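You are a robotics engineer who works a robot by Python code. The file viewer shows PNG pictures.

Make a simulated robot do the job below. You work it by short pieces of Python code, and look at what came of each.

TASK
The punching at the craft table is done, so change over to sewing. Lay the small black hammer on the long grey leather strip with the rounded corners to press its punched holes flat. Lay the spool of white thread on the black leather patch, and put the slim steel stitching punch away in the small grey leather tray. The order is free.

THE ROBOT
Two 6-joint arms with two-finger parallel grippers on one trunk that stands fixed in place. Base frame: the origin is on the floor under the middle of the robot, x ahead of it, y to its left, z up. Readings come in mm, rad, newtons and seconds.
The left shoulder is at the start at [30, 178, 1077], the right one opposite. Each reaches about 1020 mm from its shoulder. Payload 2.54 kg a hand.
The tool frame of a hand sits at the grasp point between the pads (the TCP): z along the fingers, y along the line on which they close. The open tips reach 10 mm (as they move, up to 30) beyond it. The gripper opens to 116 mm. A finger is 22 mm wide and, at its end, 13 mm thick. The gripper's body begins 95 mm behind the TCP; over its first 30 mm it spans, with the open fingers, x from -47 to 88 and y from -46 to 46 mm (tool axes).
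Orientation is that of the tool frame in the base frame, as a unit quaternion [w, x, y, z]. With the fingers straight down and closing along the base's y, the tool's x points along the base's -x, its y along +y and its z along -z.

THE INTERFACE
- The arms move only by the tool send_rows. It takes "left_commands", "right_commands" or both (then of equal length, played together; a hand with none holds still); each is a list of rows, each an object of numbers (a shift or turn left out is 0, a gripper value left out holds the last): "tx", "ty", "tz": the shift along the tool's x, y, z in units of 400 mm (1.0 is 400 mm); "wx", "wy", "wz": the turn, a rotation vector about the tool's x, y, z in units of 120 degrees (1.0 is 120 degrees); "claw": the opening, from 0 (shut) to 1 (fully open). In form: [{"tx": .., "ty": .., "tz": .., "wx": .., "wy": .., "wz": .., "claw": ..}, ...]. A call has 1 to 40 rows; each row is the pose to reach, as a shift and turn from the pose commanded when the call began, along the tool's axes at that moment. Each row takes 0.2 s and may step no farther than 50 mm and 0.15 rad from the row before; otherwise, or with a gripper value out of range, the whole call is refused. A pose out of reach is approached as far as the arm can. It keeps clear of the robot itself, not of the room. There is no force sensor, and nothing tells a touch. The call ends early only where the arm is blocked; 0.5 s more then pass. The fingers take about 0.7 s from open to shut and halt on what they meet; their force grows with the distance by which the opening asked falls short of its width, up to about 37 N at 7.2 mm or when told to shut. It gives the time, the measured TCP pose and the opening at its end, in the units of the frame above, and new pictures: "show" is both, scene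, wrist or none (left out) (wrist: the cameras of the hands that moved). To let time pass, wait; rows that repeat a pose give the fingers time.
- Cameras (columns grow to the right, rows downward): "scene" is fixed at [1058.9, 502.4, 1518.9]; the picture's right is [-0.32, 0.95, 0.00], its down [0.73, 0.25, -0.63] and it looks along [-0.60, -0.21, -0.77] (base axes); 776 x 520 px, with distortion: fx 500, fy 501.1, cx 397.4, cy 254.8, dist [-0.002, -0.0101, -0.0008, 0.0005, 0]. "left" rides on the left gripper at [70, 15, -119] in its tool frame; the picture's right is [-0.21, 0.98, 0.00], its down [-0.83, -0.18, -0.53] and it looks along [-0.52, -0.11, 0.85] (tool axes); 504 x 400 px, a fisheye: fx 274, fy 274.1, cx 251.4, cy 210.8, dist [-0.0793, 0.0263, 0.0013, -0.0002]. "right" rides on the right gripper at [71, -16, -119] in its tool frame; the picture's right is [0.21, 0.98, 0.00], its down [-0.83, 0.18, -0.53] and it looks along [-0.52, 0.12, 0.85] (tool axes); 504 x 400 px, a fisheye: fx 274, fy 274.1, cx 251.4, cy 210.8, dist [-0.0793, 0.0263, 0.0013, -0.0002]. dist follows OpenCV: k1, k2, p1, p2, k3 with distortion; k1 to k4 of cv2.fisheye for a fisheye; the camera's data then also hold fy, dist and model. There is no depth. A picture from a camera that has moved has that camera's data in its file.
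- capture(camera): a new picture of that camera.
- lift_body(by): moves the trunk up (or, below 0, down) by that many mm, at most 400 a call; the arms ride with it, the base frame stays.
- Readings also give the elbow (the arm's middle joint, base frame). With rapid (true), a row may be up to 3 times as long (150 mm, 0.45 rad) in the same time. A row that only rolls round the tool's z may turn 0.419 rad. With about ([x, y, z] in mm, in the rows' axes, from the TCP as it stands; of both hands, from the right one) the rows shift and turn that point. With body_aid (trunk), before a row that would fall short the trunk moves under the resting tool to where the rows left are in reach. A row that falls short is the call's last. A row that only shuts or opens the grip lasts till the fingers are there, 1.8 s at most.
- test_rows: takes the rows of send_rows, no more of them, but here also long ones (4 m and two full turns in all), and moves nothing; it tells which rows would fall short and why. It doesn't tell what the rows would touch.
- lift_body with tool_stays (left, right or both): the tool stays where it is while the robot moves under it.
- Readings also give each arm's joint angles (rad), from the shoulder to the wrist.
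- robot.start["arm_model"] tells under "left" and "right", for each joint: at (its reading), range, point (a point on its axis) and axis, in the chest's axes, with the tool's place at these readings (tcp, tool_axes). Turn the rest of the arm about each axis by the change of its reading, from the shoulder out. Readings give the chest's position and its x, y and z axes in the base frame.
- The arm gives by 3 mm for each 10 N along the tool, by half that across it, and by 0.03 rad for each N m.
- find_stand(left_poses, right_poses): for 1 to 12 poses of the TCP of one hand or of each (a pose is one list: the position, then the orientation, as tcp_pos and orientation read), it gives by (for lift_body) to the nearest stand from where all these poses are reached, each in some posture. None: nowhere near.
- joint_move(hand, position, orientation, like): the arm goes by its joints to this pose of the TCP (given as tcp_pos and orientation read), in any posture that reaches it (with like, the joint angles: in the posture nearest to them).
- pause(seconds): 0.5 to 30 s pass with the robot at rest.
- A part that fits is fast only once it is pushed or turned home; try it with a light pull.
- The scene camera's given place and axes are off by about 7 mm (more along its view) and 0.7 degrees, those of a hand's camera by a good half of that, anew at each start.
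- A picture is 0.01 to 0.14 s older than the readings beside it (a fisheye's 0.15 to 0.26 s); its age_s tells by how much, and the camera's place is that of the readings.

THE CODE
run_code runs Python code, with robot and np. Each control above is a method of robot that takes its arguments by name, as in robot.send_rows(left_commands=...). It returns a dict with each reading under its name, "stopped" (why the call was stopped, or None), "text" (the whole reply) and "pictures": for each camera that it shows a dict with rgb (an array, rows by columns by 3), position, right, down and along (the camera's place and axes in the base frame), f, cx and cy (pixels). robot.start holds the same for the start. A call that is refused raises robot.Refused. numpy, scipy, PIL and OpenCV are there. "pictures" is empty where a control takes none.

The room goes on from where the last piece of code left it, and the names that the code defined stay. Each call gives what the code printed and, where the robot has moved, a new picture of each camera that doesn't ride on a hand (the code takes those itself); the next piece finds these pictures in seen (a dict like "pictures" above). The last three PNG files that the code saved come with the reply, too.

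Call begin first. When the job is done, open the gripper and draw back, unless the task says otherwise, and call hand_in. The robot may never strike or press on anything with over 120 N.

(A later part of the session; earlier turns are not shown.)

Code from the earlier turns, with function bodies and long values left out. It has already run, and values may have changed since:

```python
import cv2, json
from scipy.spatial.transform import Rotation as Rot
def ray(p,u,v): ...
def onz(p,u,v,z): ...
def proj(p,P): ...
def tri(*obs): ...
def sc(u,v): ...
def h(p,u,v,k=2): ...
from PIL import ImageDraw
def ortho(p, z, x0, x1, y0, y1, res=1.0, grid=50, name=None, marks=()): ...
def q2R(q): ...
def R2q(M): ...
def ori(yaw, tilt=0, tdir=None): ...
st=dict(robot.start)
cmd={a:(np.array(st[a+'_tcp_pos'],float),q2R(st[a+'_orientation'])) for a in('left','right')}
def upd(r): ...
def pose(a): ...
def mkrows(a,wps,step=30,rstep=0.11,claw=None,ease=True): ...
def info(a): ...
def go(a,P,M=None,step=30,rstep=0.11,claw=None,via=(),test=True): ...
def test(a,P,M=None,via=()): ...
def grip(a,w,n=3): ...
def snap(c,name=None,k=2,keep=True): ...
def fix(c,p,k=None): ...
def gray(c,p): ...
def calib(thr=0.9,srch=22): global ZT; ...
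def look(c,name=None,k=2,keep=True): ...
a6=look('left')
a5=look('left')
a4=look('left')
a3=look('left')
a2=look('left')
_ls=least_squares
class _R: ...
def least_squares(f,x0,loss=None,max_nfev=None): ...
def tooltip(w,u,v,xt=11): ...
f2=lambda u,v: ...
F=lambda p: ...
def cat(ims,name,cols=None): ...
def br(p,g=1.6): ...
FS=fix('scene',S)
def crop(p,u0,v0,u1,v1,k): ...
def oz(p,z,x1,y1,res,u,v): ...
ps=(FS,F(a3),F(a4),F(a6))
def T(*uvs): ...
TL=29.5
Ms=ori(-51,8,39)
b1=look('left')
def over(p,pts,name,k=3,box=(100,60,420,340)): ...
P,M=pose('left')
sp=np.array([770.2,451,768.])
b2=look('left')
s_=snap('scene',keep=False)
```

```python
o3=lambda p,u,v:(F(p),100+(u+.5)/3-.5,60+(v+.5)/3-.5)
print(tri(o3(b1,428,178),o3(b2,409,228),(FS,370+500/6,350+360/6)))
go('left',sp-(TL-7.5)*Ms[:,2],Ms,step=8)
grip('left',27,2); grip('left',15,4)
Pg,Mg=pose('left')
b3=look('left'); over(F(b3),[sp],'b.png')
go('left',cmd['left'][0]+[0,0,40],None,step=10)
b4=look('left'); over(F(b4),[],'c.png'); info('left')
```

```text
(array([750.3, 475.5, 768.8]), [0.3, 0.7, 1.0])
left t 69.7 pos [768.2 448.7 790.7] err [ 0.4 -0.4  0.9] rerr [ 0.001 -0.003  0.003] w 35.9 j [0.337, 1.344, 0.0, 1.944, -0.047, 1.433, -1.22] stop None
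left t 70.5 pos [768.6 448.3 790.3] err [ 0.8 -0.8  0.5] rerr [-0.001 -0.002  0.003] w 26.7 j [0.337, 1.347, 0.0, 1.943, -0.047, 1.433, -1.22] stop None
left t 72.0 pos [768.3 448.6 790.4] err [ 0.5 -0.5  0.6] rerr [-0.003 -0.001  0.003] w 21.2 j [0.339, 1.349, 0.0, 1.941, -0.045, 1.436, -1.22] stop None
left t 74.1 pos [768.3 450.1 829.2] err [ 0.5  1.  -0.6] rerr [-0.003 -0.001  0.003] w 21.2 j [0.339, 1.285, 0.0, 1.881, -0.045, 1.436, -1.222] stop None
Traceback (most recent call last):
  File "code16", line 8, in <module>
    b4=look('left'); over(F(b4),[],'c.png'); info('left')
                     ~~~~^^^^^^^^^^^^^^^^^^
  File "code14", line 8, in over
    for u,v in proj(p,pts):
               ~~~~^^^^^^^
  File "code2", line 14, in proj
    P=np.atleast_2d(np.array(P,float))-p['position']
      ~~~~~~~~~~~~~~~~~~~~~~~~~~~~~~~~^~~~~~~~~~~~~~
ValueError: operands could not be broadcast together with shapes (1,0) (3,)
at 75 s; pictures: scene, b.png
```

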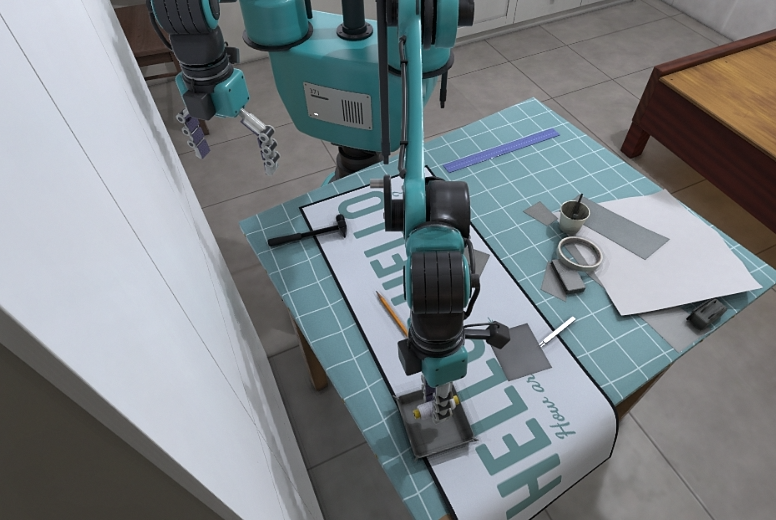

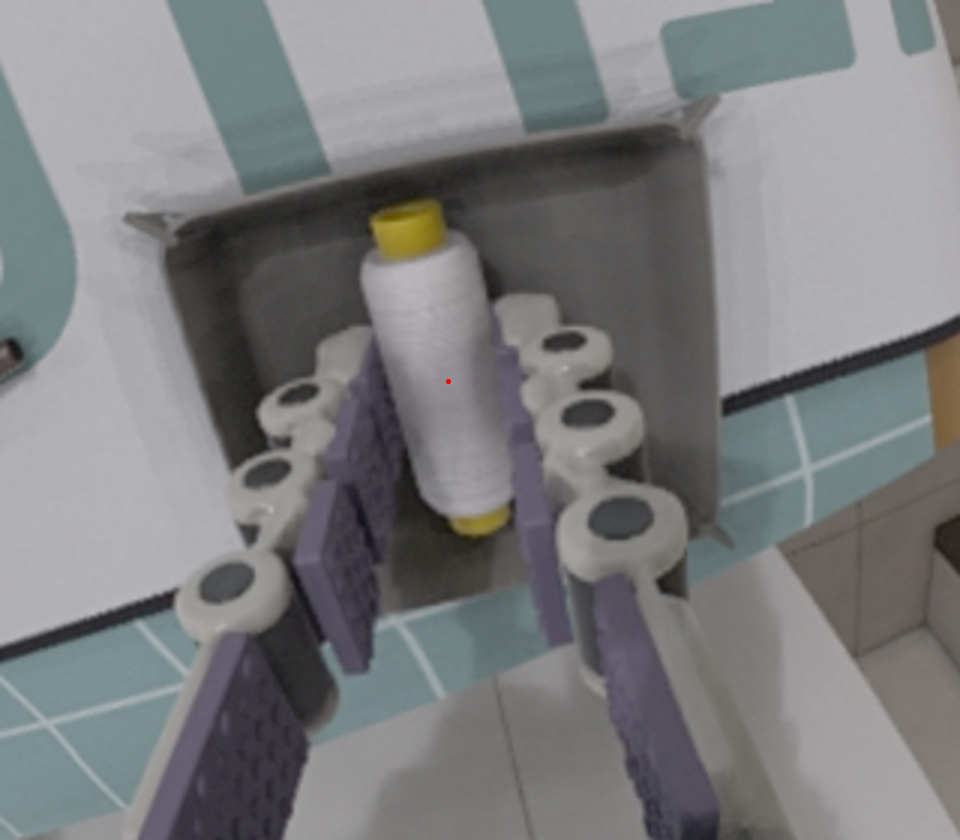

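```python
ps=(FS,F(a2),F(a5),F(a6))
def T(*uvs): return tri(*[oz(p,756,680,670,0.35,u%543,v%543) for p,(u,v) in zip(ps,uvs)])
print(T((352,34),(896,41),(346,590),(895,584)),T((505,236),(1049,242),(499,787),(1045,784)),T((324,372),(871,376),(320,922),(868,918)),T((171,167),(721,175),(169,721)))
print('punch end',T((107,485),(655,481),(105,1028),(651,1025)))
rel=Mg.T@(np.array([770.2,451,768.6])-Pg); print('spool in tool',rel)
Mp=ori(37); tgt=np.array([609,551.5,765.2])
go('left',tgt+[0,0,25]-Mp@rel,Mp,step=25,rstep=0.09,via=[([740,465,860],Ms),([620,545,860],Mp)])
b5=look('left'); over(F(b5),[tgt,pose('left')[0]+pose('left')[1]@rel],'b.png'); info('left')
s_=snap('scene',keep=False); crop(s_,450,280,590,420,6).save('c.png')
```

```text
(array([666.7, 547. , 752.8]), [0.3, 0.7, 0.8, 0.3]) (array([596. , 493.3, 753.2]), [0.2, 0.6, 0.2, 0.5]) (array([548.5, 556.4, 753.1]), [0.6, 0.8, 0.5, 0.3]) (array([619.9, 610. , 752.4]), [0.8, 1.0, 0.3])
punch end (array([510.8, 632.4, 755.1]), [1.0, 1.4, 0.9, 0.4])
spool in tool [ 0.72136349 -0.05423499 22.00197021]
left t 79.9 pos [608.6 551.7 812.6] err [-0.9 -0.3  0.4] rerr [ 0.002  0.001 -0.003] w 21.2 j [0.572, 1.086, 0.0, 2.154, 0.0, 1.566, 0.072] stop None
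left t 80.6 pos [608.7 551.8 812.5] err [-0.8 -0.2  0.3] rerr [ 0.002  0.001 -0.003] w 21.2 j [0.572, 1.086, 0.0, 2.154, -0.002, 1.567, 0.072] stop None
at 81 s; pictures: scene, b.png, c.png
```

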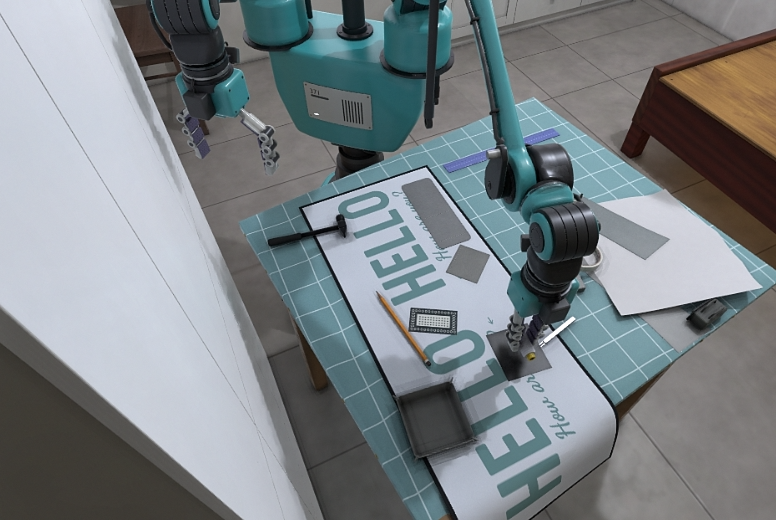

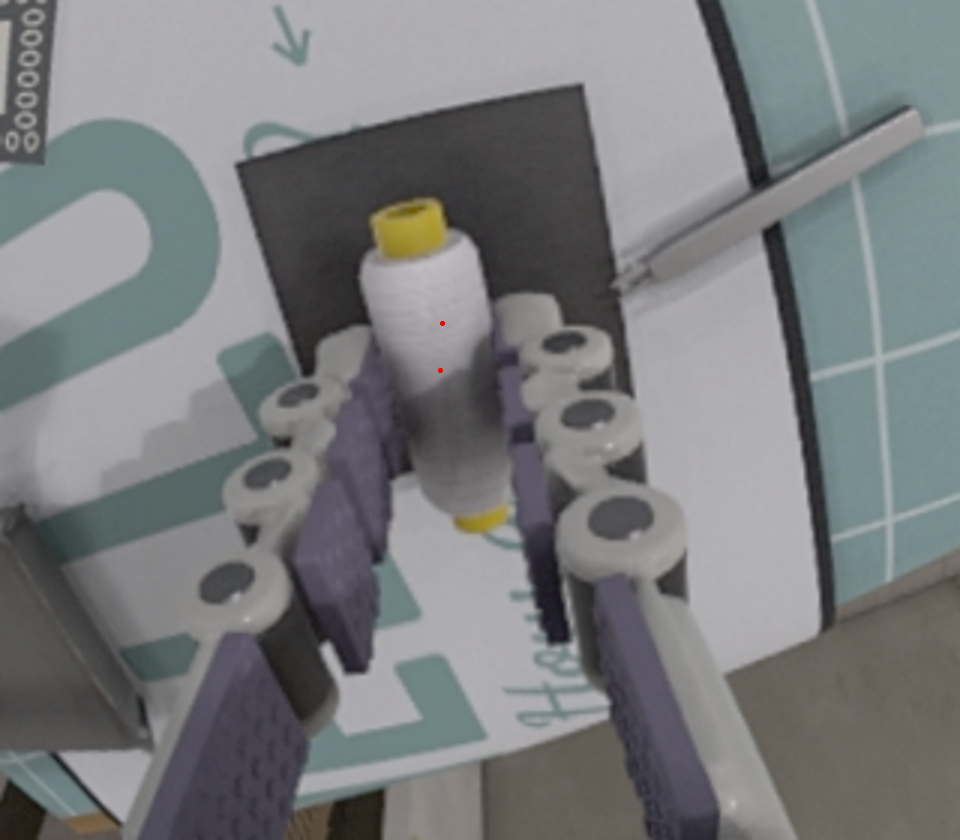

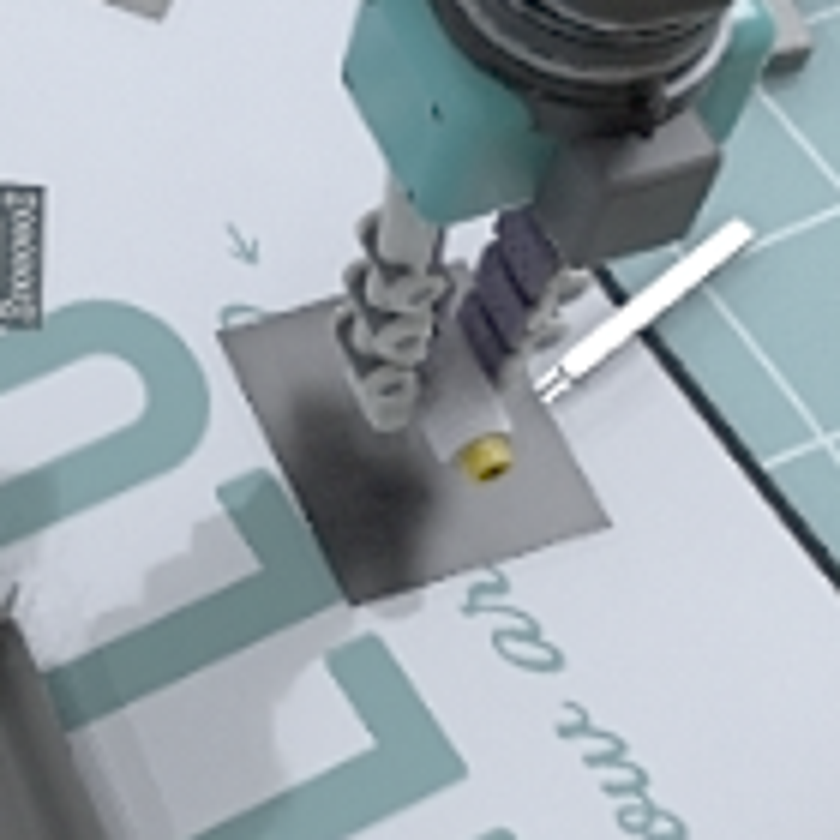

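```python
tgt=np.array([608.3,551.5,764.3])
go('left',tgt+[0,0,3]-Mp@rel,Mp,step=7)
def flow(a,b,box):
    u0,v0,u1,v1=box
    g1=cv2.cvtColor(a['rgb'],cv2.COLOR_RGB2GRAY).astype(np.float32);g2=cv2.cvtColor(b['rgb'],cv2.COLOR_RGB2GRAY).astype(np.float32)
    m=cv2.matchTemplate(g2[v0-6:v1+6,u0-6:u1+6],g1[v0:v1,u0:u1],cv2.TM_CCOEFF_NORMED);_,mx,_,(a_,b_)=cv2.minMaxLoc(m)
    if min(a_,b_)==0 or max(a_,b_)==12: return a_-6,b_-6,mx
    return np.round([a_-6+.5*(m[b_,a_-1]-m[b_,a_+1])/(m[b_,a_-1]-2*mx+m[b_,a_+1]),b_-6+.5*(m[b_-1,a_]-m[b_+1,a_])/(m[b_-1,a_]-2*mx+m[b_+1,a_]),mx],2)
c0=look('left',keep=False); info('left')
for dz in (1,0,-1):
    go('left',tgt+[0,0,dz]-Mp@rel,Mp); c1=look('left',keep=False); info('left')
    print(dz,'spool',flow(c0,c1,(220,122,256,152)),'finger',flow(c0,c1,(275,160,305,190)),'table',flow(c0,c1,(140,110,180,160)))
over(F(c1),[tgt],'b.png')
s_=snap('scene',keep=False); crop(s_,450,280,590,420,6).save('c.png')
```

```text
left t 82.2 pos [610.  552.4 791.4] err [1.2 0.4 2.1] rerr [ 0.002  0.001 -0.003] w 21.2 j [0.574, 1.126, 0.0, 2.19, 0.0, 1.566, 0.07] stop None
left t 82.9 pos [610.  552.1 791.5] err [1.2 0.1 2.2] rerr [ 0.002  0.001 -0.003] w 21.2 j [0.574, 1.126, 0.0, 2.19, -0.002, 1.567, 0.07] stop None
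left t 83.7 pos [608.5 552.6 788.6] err [-0.3  0.6  1.3] rerr [ 0.002  0.001 -0.003] w 21.2 j [0.572, 1.131, 0.0, 2.194, 0.0, 1.567, 0.072] stop None
left t 84.4 pos [608.5 552.4 788.7] err [-0.3  0.4  1.4] rerr [ 0.002  0.001 -0.003] w 21.2 j [0.572, 1.129, 0.0, 2.194, -0.002, 1.567, 0.072] stop None
1 spool [0.01 0.05 1.  ] finger [-0.01 -0.03  1.  ] table [-0.85  0.4   0.99]
left t 84.9 pos [608.2 552.8 785.9] err [-0.6  0.8 -0.4] rerr [ 0.002  0.001 -0.003] w 21.2 j [0.574, 1.133, 0.0, 2.194, 0.0, 1.567, 0.07] stop None
left t 85.6 pos [608.2 552.8 785.9] err [-0.6  0.8 -0.4] rerr [ 0.002  0.001 -0.003] w 21.2 j [0.574, 1.133, 0.0, 2.194, -0.002, 1.567, 0.07] stop None
0 spool [0.02 0.08 1.  ] finger [-0.01 -0.01  1.  ] table [-2.08  1.09  1.  ]
left t 86.1 pos [608.3 551.7 785.6] err [-0.5 -0.3  0.3] rerr [ 0.002  0.001 -0.003] w 21.2 j [0.574, 1.134, 0.0, 2.196, -0.002, 1.567, 0.072] stop None
left t 86.8 pos [608.4 551.5 785.6] err [-0.4 -0.5  0.3] rerr [ 0.002  0.001 -0.003] w 21.2 j [0.572, 1.134, 0.0, 2.196, -0.002, 1.567, 0.072] stop None
-1 spool [0.01 0.08 1.  ] finger [-0.01 -0.02  1.  ] table [-2.02  1.33  0.99]
at 87 s; pictures: scene, b.png, c.png
```

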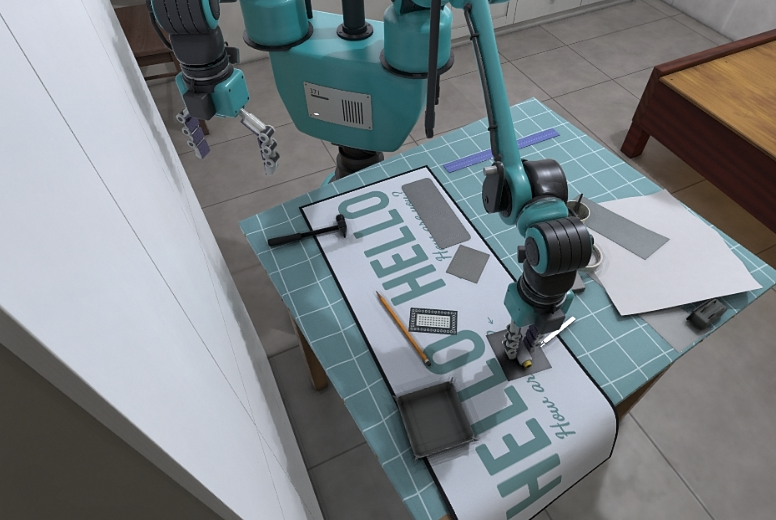

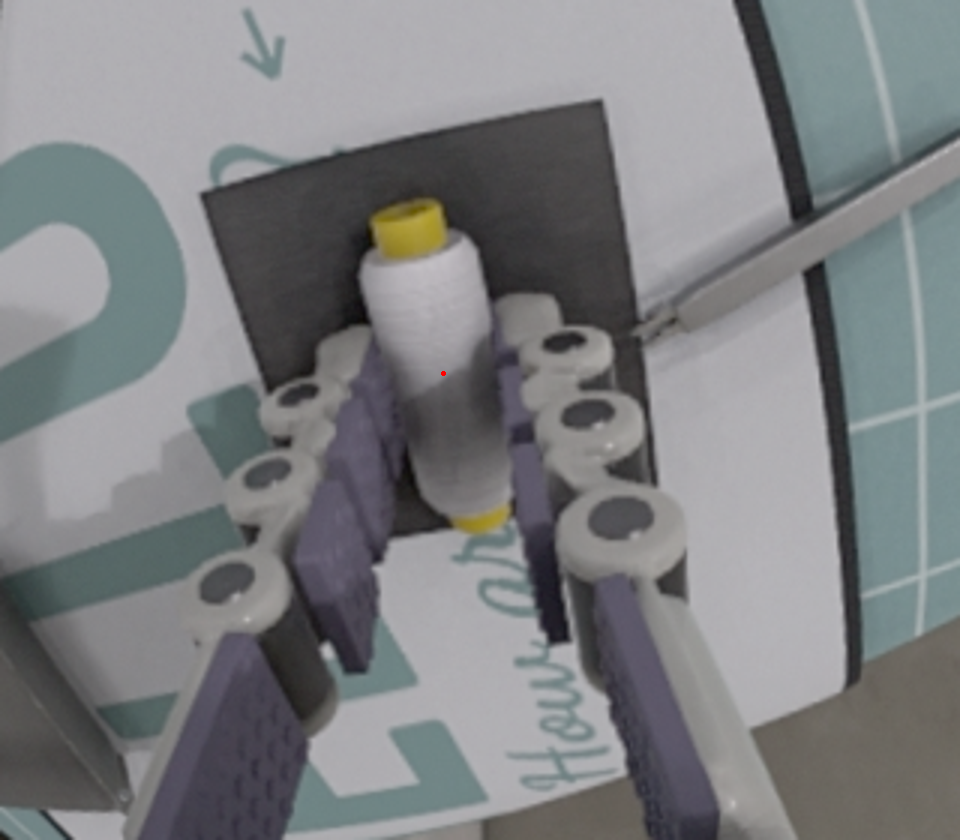

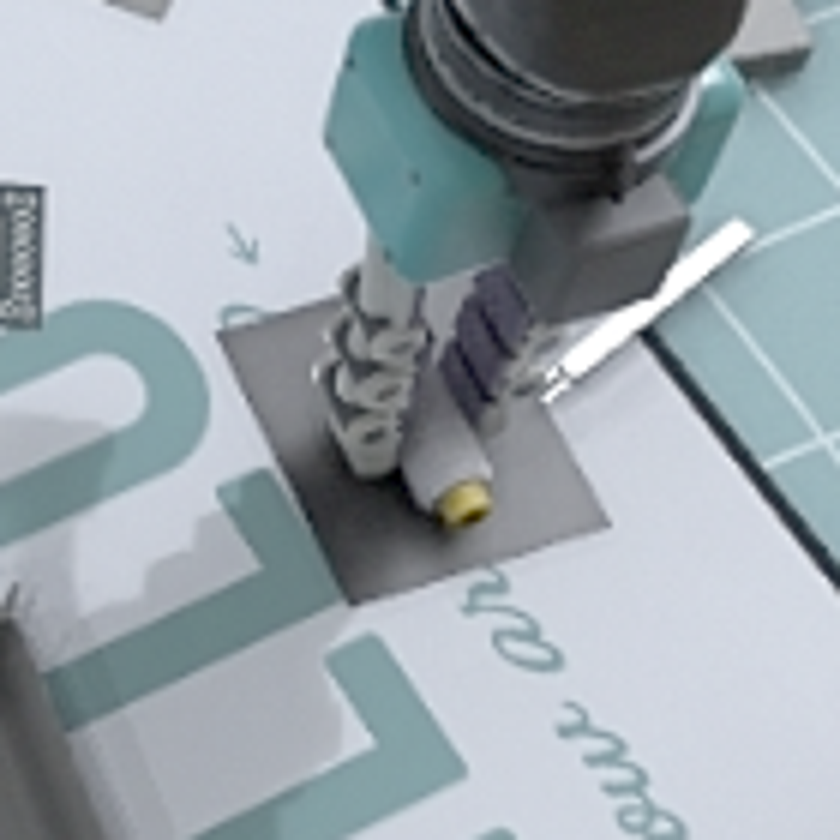

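```python
for dz in (-2.2,):
    go('left',tgt+[0,0,dz]-Mp@rel,Mp); c1=look('left',keep=False); info('left')
    print(dz,'spool',flow(c0,c1,(220,122,256,152)),'finger',flow(c0,c1,(275,160,305,190)),'table',flow(c0,c1,(140,110,180,160)))
```

```text
left t 87.1 pos [608.4 551.5 785.5] err [-0.4 -0.5  1.4] rerr [ 0.002  0.001 -0.003] w 21.2 j [0.572, 1.134, 0.0, 2.196, -0.002, 1.567, 0.072] stop None
left t 87.8 pos [608.1 552.2 785.3] err [-0.7  0.2  1.2] rerr [ 0.002  0.001 -0.003] w 21.2 j [0.574, 1.136, 0.0, 2.196, -0.002, 1.567, 0.07] stop None
-2.2 spool [-0.    0.08  1.  ] finger [-0.01 -0.02  1.  ] table [-3.29  2.06  0.99]
at 88 s; pictures: scene
```

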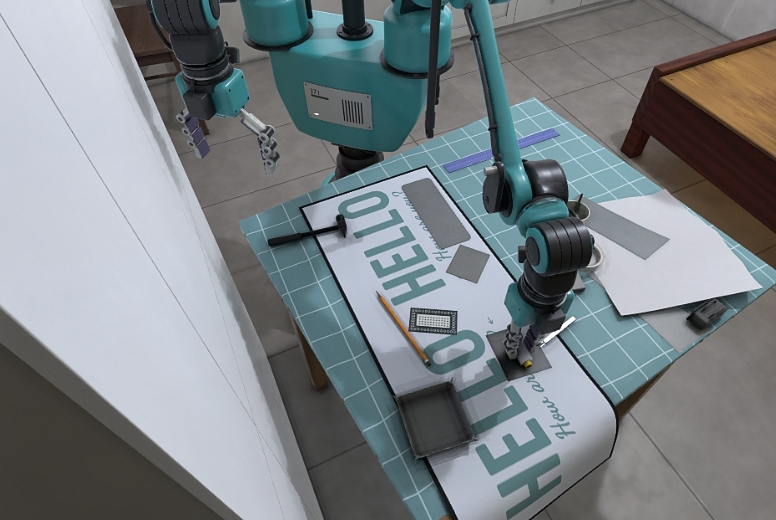

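```python
def vo(a,b,mask=None,c='left'):
    A=fix(c,a)
    g1=cv2.cvtColor(br(a)['rgb'],cv2.COLOR_RGB2GRAY);g2=cv2.cvtColor(br(b)['rgb'],cv2.COLOR_RGB2GRAY)
    m=np.zeros(g1.shape,np.uint8); m[10:250,40:470]=255; m[115:,160:345]=0
    if mask is not None: m&=mask
    f=cv2.goodFeaturesToTrack(g1,120,0.03,8,mask=m)
    f2,s_,e_=cv2.calcOpticalFlowPyrLK(g1,g2,f,None,winSize=(13,13),maxLevel=2)
    ok=s_[:,0]>0; f=f[ok,0];f2=f2[ok,0]
    P=np.array([onz(A,u,v,752) for u,v in f])
    tcp=A['position']+np.array([A['right'],A['down'],A['along']]).T@np.array([[-.21 if c=='left' else .21,.98,0],[-.83,-.18 if c=='left' else .18,-.53],[-.52,-.11 if c=='left' else .11,.85]])@np.array([-70,-15 if c=='left' else 15,148])
    def res(x):
        q=dict(A);Rm=Rot.from_rotvec(x[3:]/1000).as_matrix()
        q['position']=tcp+Rm@(A['position']-tcp)+x[:3]
        for k in('right','down','along'): q[k]=Rm@A[k]
        return (proj(q,P)-f2).ravel()
    r=_ls(res,np.zeros(6),loss='cauchy',f_scale=0.15)
    return r.x.round(2),len(P),round(float(np.median(abs(r.fun))),2)
print(vo(c0,c1))
print('cap',tri((F(c1),100+480/3,60+522/3),(fix('scene',snap('scene',keep=False)),450+466/6-.4,280+505/6-.4)))
```

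```text
(array([-0.21,  0.7 , -4.5 ,  0.96,  0.17,  0.21]), 78, 0.12)
cap (array([634.3, 571.1, 766.7]), [0.8, 0.8])
at 88 s; pictures: none, as the robot has not moved
```

```python
for dz in (-3.5,):
    go('left',tgt+[0,0,dz]-Mp@rel,Mp); c2=look('left',keep=False); info('left')
    print(dz,'spool',flow(c0,c2,(220,122,256,152)),'finger',flow(c0,c2,(275,160,305,190)),vo(c0,c2),vo(c1,c2))
s_=snap('scene',keep=False); crop(s_,490,330,560,385,12).save('c.png')
```

```text
left t 88.2 pos [608.3 552.7 785.9] err [-0.5  0.7  3.1] rerr [ 0.001  0.003 -0.003] w 21.2 j [0.574, 1.136, 0.0, 2.197, -0.002, 1.567, 0.07] stop None
left t 89.0 pos [608.3 552.6 785.9] err [-0.5  0.6  3.1] rerr [ 0.001  0.003 -0.003] w 21.2 j [0.574, 1.138, 0.0, 2.197, -0.003, 1.567, 0.07] stop None
-3.5 spool [0.02 0.13 1.  ] finger [-0.01 -0.02  1.  ] (array([-0.43,  0.67, -5.  ,  2.21,  1.06,  0.22]), 78, 0.04) (array([-0.16, -0.11, -0.58,  1.66,  1.22,  0.02]), 74, 0.12)
at 89 s; pictures: scene, c.png
```

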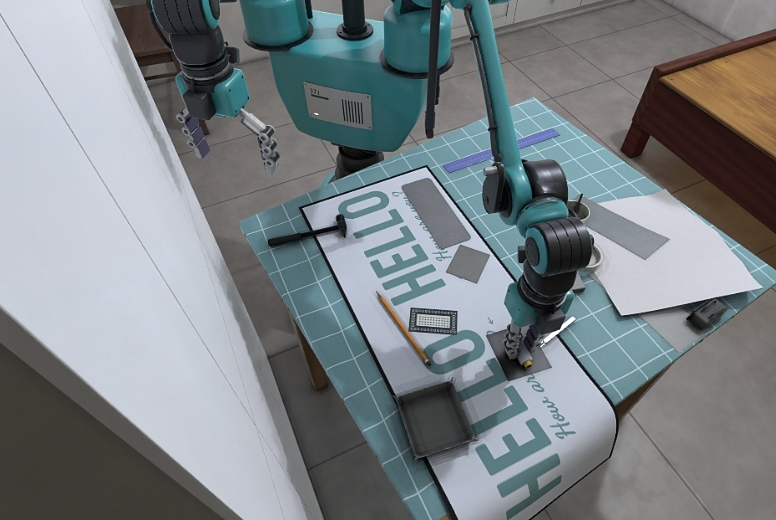

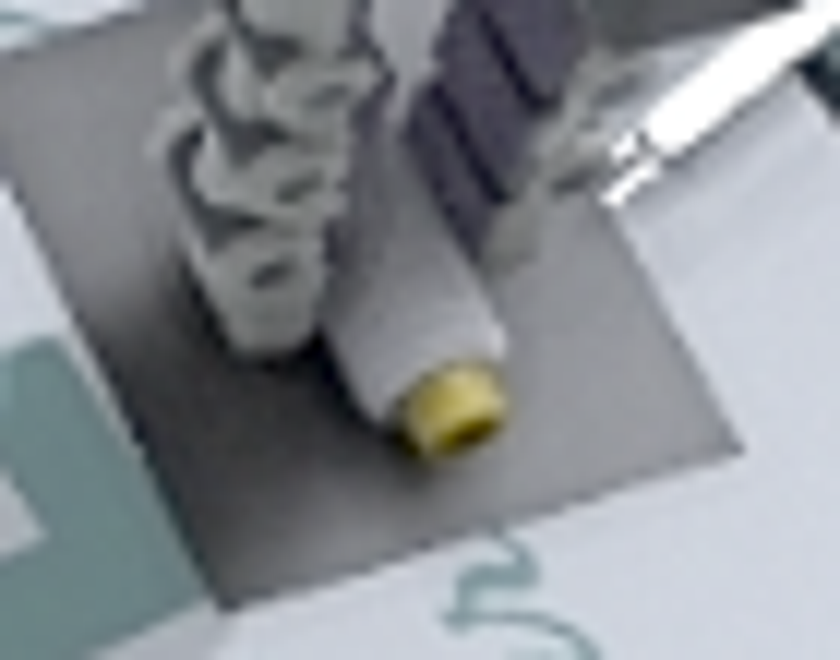

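```python
go('left',tgt+[0,0,-1.5]-Mp@rel,Mp); upd(robot.pause(seconds=.5))
r=robot.send_rows(left_commands=[{'claw':w/116} for w in (19,19,23,23,27,31,35,35,35)]); upd(r); info('left')
c3=look('left',keep=False)
go('left',cmd['left'][0]+[0,0,70],None,step=10)
c4=look('left'); over(F(c4),[tgt],'b.png')
ortho(br(F(c4)),764,490,680,480,670,0.3,20,name='t.png')
```

```text
left t 89.5 pos [608.3 552.4 786.3] err [-0.5  0.4  1.5] rerr [ 0.002  0.001 -0.003] w 21.2 j [0.574, 1.136, 0.0, 2.197, -0.002, 1.567, 0.07] stop None
left t 92.0 pos [609.1 552.  786.2] err [0.3 0.  1.4] rerr [ 0.     0.    -0.003] w 34.8 j [0.574, 1.134, 0.0, 2.197, 0.0, 1.567, 0.07] stop None
left t 94.8 pos [609.3 552.5 854.8] err [ 0.5  0.5 -0. ] rerr [ 0.     0.    -0.003] w 34.8 j [0.574, 1.016, 0.0, 2.082, 0.0, 1.567, 0.07] stop None
at 95 s; pictures: scene, b.png, t.png
```

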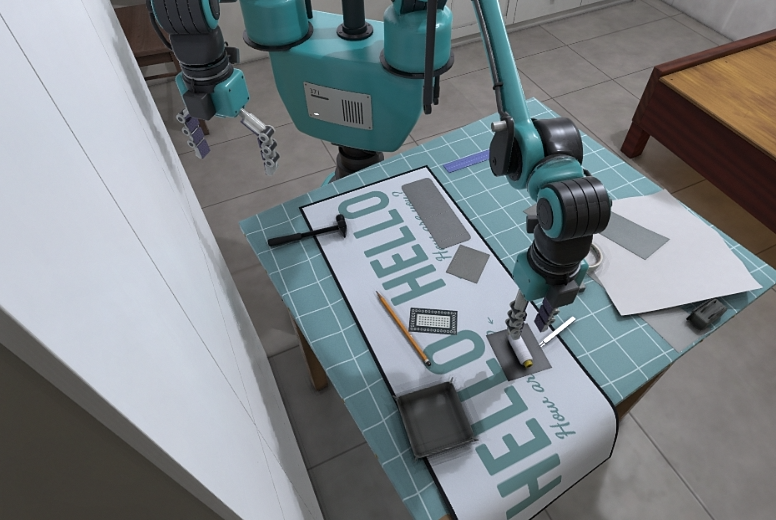

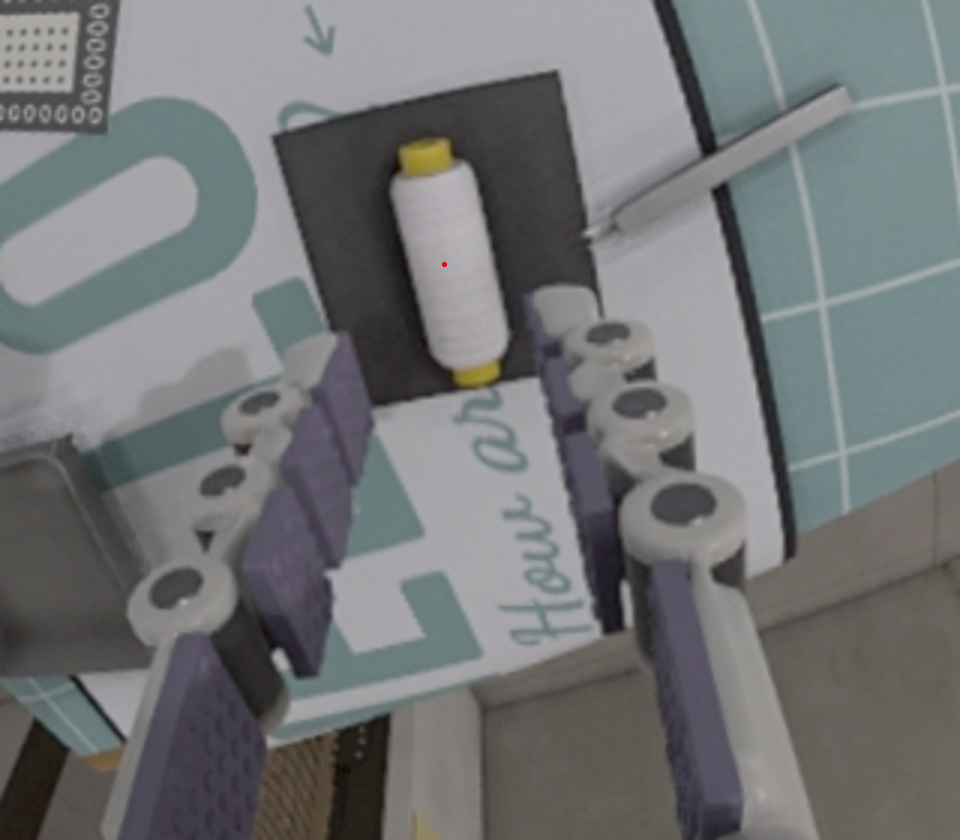

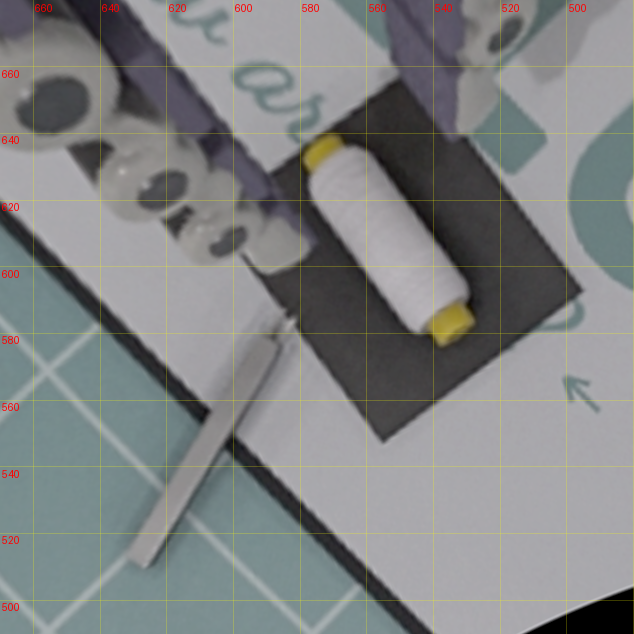

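```python
Mu=ori(-31.6); pu=np.array([547.,610.5,755.])
grip('left',28,2)
go('left',pu+[0,0,29.5+30],Mu,via=[([560,600,855],Mu)])
d1=look('left'); over(F(d1),[pu],'b.png')
ortho(br(F(d1)),757,490,620,550,680,0.16,10,name='t.png',marks=[pu])
for t in (0,2,3,4):
    M=ori(-7.3,t,-7.3); P=np.array([773.7,452,758])-29.5*M[:,2]
    print(t); test('left',P,M,via=[(P+[0,0,60],M)]); print(robot.find_stand(left_poses=[list(P)+R2q(M),list(P+[0,0,60])+R2q(M)])['text'])
```

```text
left t 96.2 pos [608.8 551.2 854.2] err [-0.  -0.8 -0.6] rerr [-0.003  0.001 -0.003] w 27.5 j [0.576, 1.016, 0.0, 2.08, 0.0, 1.569, 0.068] stop None
left t 99.6 pos [546.6 611.3 815. ] err [-0.4  0.8  0.5] rerr [ 0.002 -0.001  0.   ] w 27.5 j [0.698, 1.04, 0.0, 2.197, 0.0, 1.566, -1.25] stop None
0
left hand would fall short: row 7, 8, 9 (row 7: joint 2 at its end (1 is at the shoulder); short by 20.0 mm and 0.035 rad; no clear posture reaches the last pose from here; it does with the tool turned by [0.314, -0.419, 0.0] rad about the base axes; with body_aid the robot looks for a place from which the rows are in reach)
by: None
2
left hand would fall short: row 7, 8, 9 (row 7: joint 2 at its end (1 is at the shoulder); short by 6.0 mm and 0.0 rad; no clear posture reaches the last pose from here; it does with the tool turned by [0.157, -0.209, 0.0] rad about the base axes; with body_aid the robot looks for a place from which the rows are in reach)
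by: None
3
left hand would fall short: row 9 (row 9: joint 2 at its end (1 is at the shoulder); short by 31.0 mm and 0.0 rad; the last pose is in reach with the trunk moved by -50.0 mm; with body_aid the robot looks for a place from which the rows are in reach)
by: None
4
left hand would fall short: row 9 (row 9: joint 2 at its end (1 is at the shoulder); short by 11.0 mm and 0.0 rad; the last pose is in reach with the trunk moved by -50.0 mm; with body_aid the robot looks for a place from which the rows are in reach)
by: None
at 100 s; pictures: scene, b.png, t.png
```

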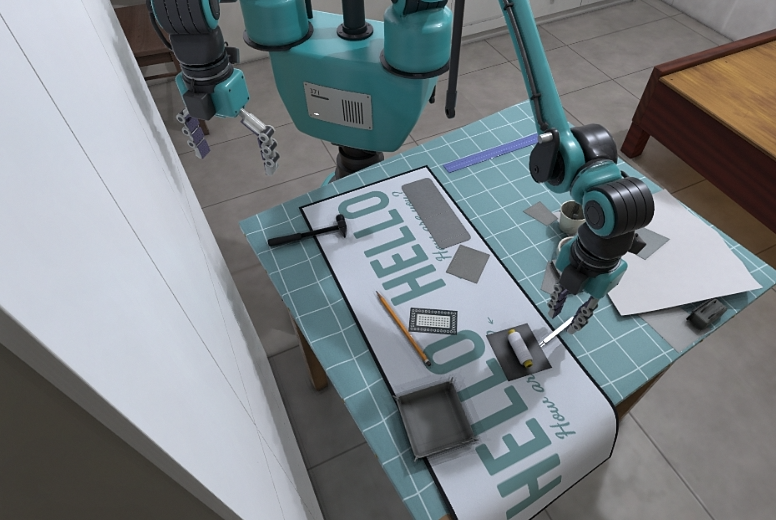

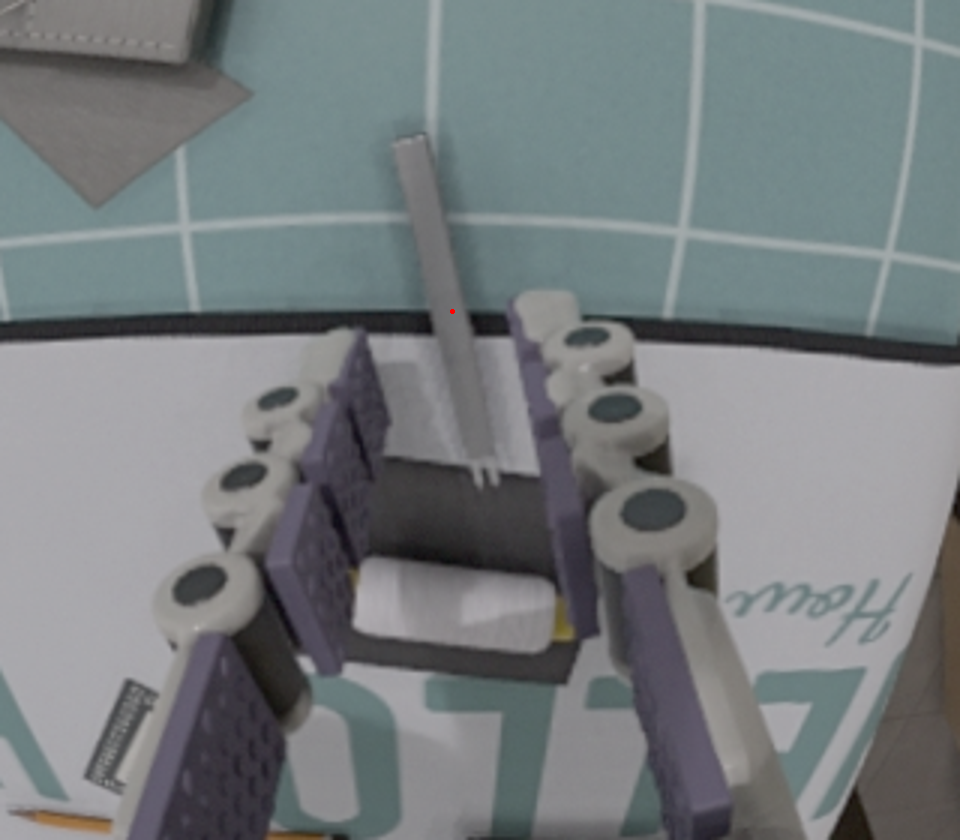

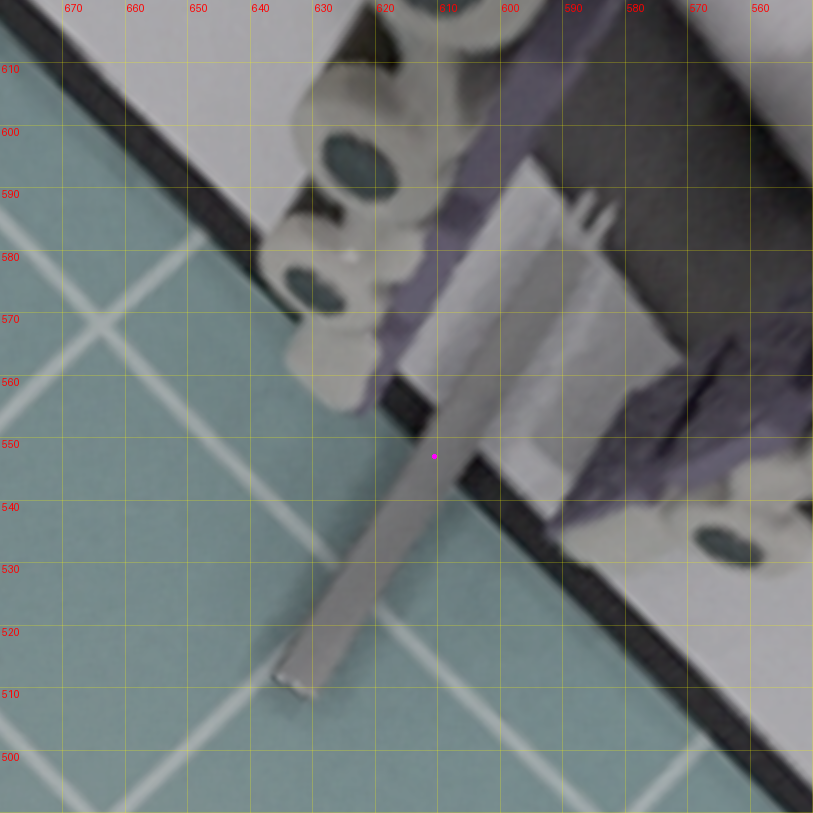

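```python
for t in (5,6,7,8):
    M=ori(-100,t,-10); P=np.array([773.7,452,756])-27.5*M[:,2]
    print(t); test('left',P,M,via=[(P+[0,0,60],M)])
print('butt top',tri(o3(d1,394,148),o3(c4,840,90)),tri(o3(d1,426,141),o3(c4,853,107)))
grip('left',17,3)
pu=np.array([547.3,610.3,752.])
go('left',pu+[0,0,28.5+4],Mu,step=7)
d2=look('left'); over(F(d2),[pu+[0,0,4]],'b.png',k=5,box=(170,90,330,260)); info('left')
s_=snap('scene',keep=False); crop(s_,520,290,600,360,10).save('c.png')
```

```text
5
every row is in reach
6
every row is in reach
7
every row is in reach
8
every row is in reach
butt top (array([509.9, 629.4, 756.9]), [0.5, 0.5]) (array([512.9, 635.4, 757.9]), [0.3, 0.3])
left t 101.2 pos [546.9 611.  814.8] err [-0.1  0.5  0.3] rerr [0.001 0.002 0.   ] w 16.7 j [0.698, 1.042, 0.0, 2.197, 0.0, 1.569, -1.25] stop None
left t 102.9 pos [547.8 610.7 785.2] err [0.5 0.4 0.7] rerr [ 0.002 -0.001  0.   ] w 16.7 j [0.698, 1.1, 0.0, 2.244, 0.0, 1.567, -1.25] stop None
left t 103.6 pos [547.9 610.6 785.2] err [0.6 0.3 0.7] rerr [0.001 0.002 0.   ] w 16.7 j [0.698, 1.1, 0.0, 2.244, 0.0, 1.569, -1.25] stop None
at 104 s; pictures: scene, b.png, c.png
```

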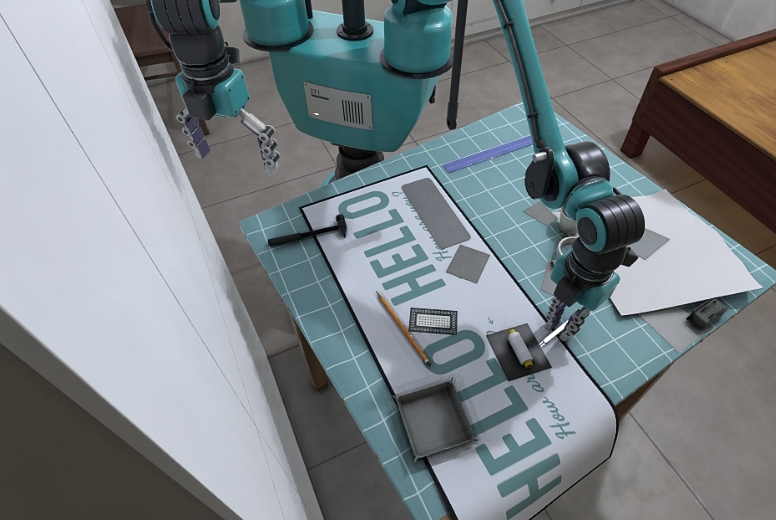

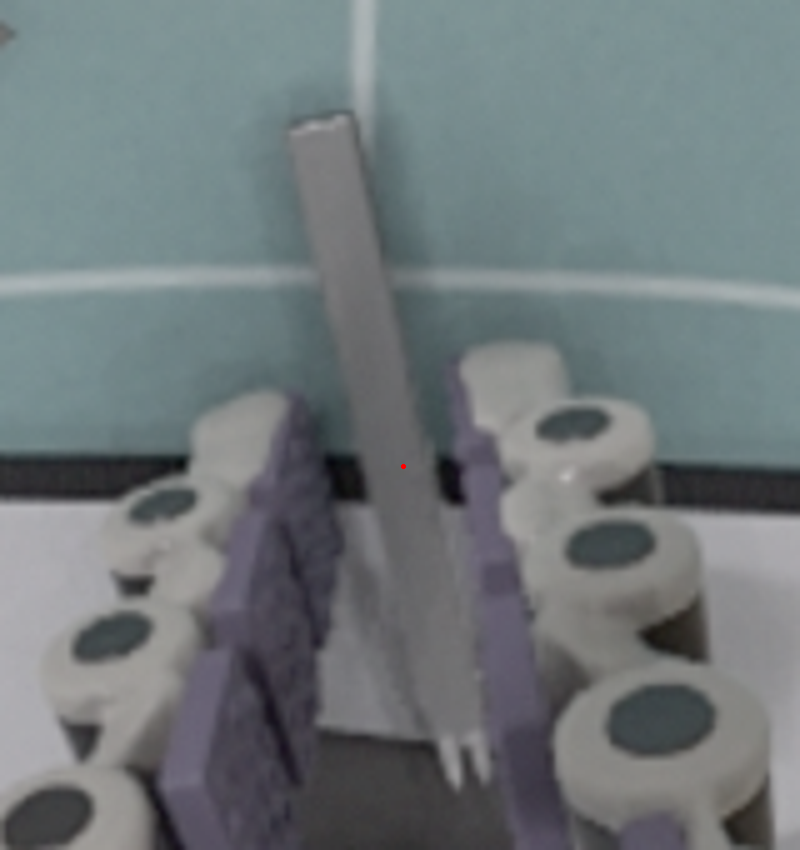

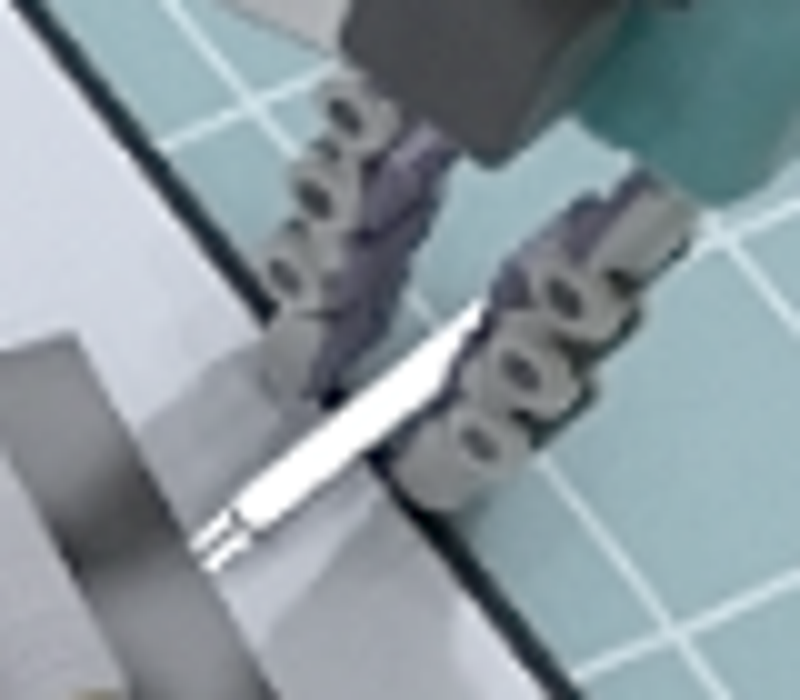

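```python
mk=np.full((400,504),255,np.uint8); mk[215:]=0; mk[100:,150:360]=0
for z in (782,780.5,779.3):
    go('left',[pu[0],pu[1],z],Mu); d3=look('left',keep=False); info('left'); print(z-784.5,vo(d2,d3,mk),flow(d2,d3,(265,158,290,182)))
over(F(d3),[pu+[0,0,4]],'b.png',k=5,box=(170,90,330,260))
```

```text
left t 104.3 pos [547.1 610.5 781.9] err [-0.2  0.2 -0.1] rerr [0.001 0.002 0.   ] w 16.7 j [0.698, 1.107, 0.0, 2.248, 0.0, 1.567, -1.25] stop None
left t 105.1 pos [547.3 610.5 782. ] err [0.  0.2 0. ] rerr [0.001 0.002 0.   ] w 16.7 j [0.698, 1.107, 0.0, 2.246, 0.0, 1.569, -1.25] stop None
-2.5 (array([ 0.61,  0.39, -3.  ,  1.31, -1.1 ,  0.18]), 59, 0.08) [0.09 0.01 1.  ]
left t 105.4 pos [547.3 610.5 781.9] err [0.  0.2 1.4] rerr [0.002 0.001 0.   ] w 16.7 j [0.696, 1.107, 0.0, 2.248, 0.0, 1.569, -1.25] stop None
left t 106.1 pos [547.3 610.4 781.8] err [0.  0.1 1.3] rerr [0.002 0.001 0.   ] w 16.7 j [0.696, 1.108, 0.0, 2.248, -0.002, 1.567, -1.248] stop None
-4.0 (array([ 0.55,  0.31, -3.11,  1.57, -1.39,  0.25]), 59, 0.08) [0.09 0.01 1.  ]
left t 106.4 pos [547.2 610.4 781.7] err [-0.1  0.1  2.4] rerr [0.002 0.001 0.   ] w 16.7 j [0.696, 1.108, 0.0, 2.248, -0.002, 1.567, -1.248] stop None
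left t 107.1 pos [547.2 610.4 781.7] err [-0.1  0.1  2.4] rerr [0.002 0.001 0.   ] w 16.7 j [0.696, 1.108, 0.0, 2.248, -0.002, 1.567, -1.248] stop None
-5.2000000000000455 (array([ 0.46,  0.29, -3.11,  2.48, -1.18, -0.17]), 59, 0.18) [0.09 0.01 1.  ]
at 107 s; pictures: scene, b.png
```

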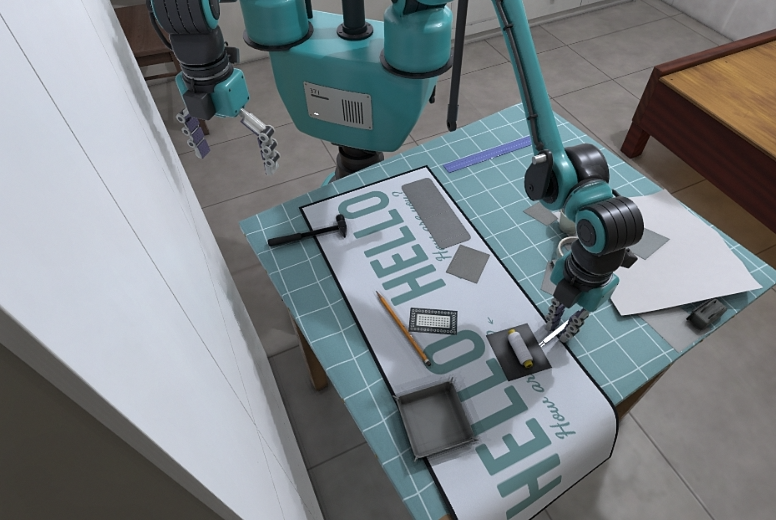

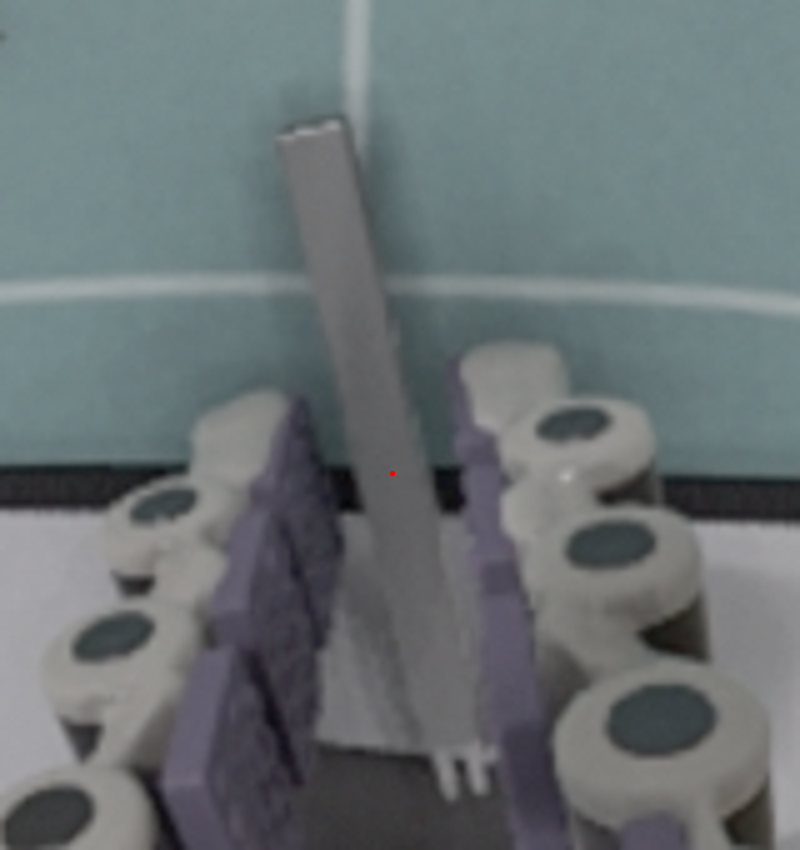

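```python
go('left',[pu[0],pu[1],780.7],Mu)
r=robot.send_rows(left_commands=[{'claw':w/116} for w in (12,8,4,0,0)]); upd(r); info('left')
d4=look('left',keep=False); Pg,Mg=pose('left'); info('left')
go('left',[pu[0],pu[1],810],Mu,step=6)
d5=look('left',keep=False); info('left')
cat([crop(d4,170,90,330,260,4),crop(d5,170,90,330,260,4)],'b.png')
s_=snap('scene',keep=False); crop(s_,520,280,600,360,10).save('c.png')
```

```text
left t 107.5 pos [547.2 610.4 781.8] err [-0.1  0.1  1.1] rerr [0.002 0.001 0.   ] w 16.7 j [0.696, 1.108, 0.0, 2.248, -0.002, 1.567, -1.248] stop None
left t 109.2 pos [546.6 610.  780.4] err [-0.7 -0.3 -0.3] rerr [ 0.001 -0.004 -0.002] w 8.0 j [0.696, 1.105, 0.0, 2.253, 0.002, 1.564, -1.25] stop None
left t 109.9 pos [546.6 610.2 780.4] err [-0.7 -0.1 -0.3] rerr [ 0.001 -0.004 -0.002] w 8.0 j [0.698, 1.105, 0.0, 2.253, 0.002, 1.564, -1.25] stop None
left t 111.5 pos [547.2 611.3 809. ] err [-0.1  1.  -1. ] rerr [ 0.001 -0.004 -0.002] w 8.0 j [0.698, 1.052, 0.0, 2.204, 0.002, 1.564, -1.25] stop None
left t 112.2 pos [547.1 611.5 809. ] err [-0.2  1.2 -1. ] rerr [ 0.001 -0.004 -0.002] w 8.0 j [0.698, 1.052, 0.0, 2.204, 0.002, 1.564, -1.25] stop None
at 112 s; pictures: scene, b.png, c.png
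```

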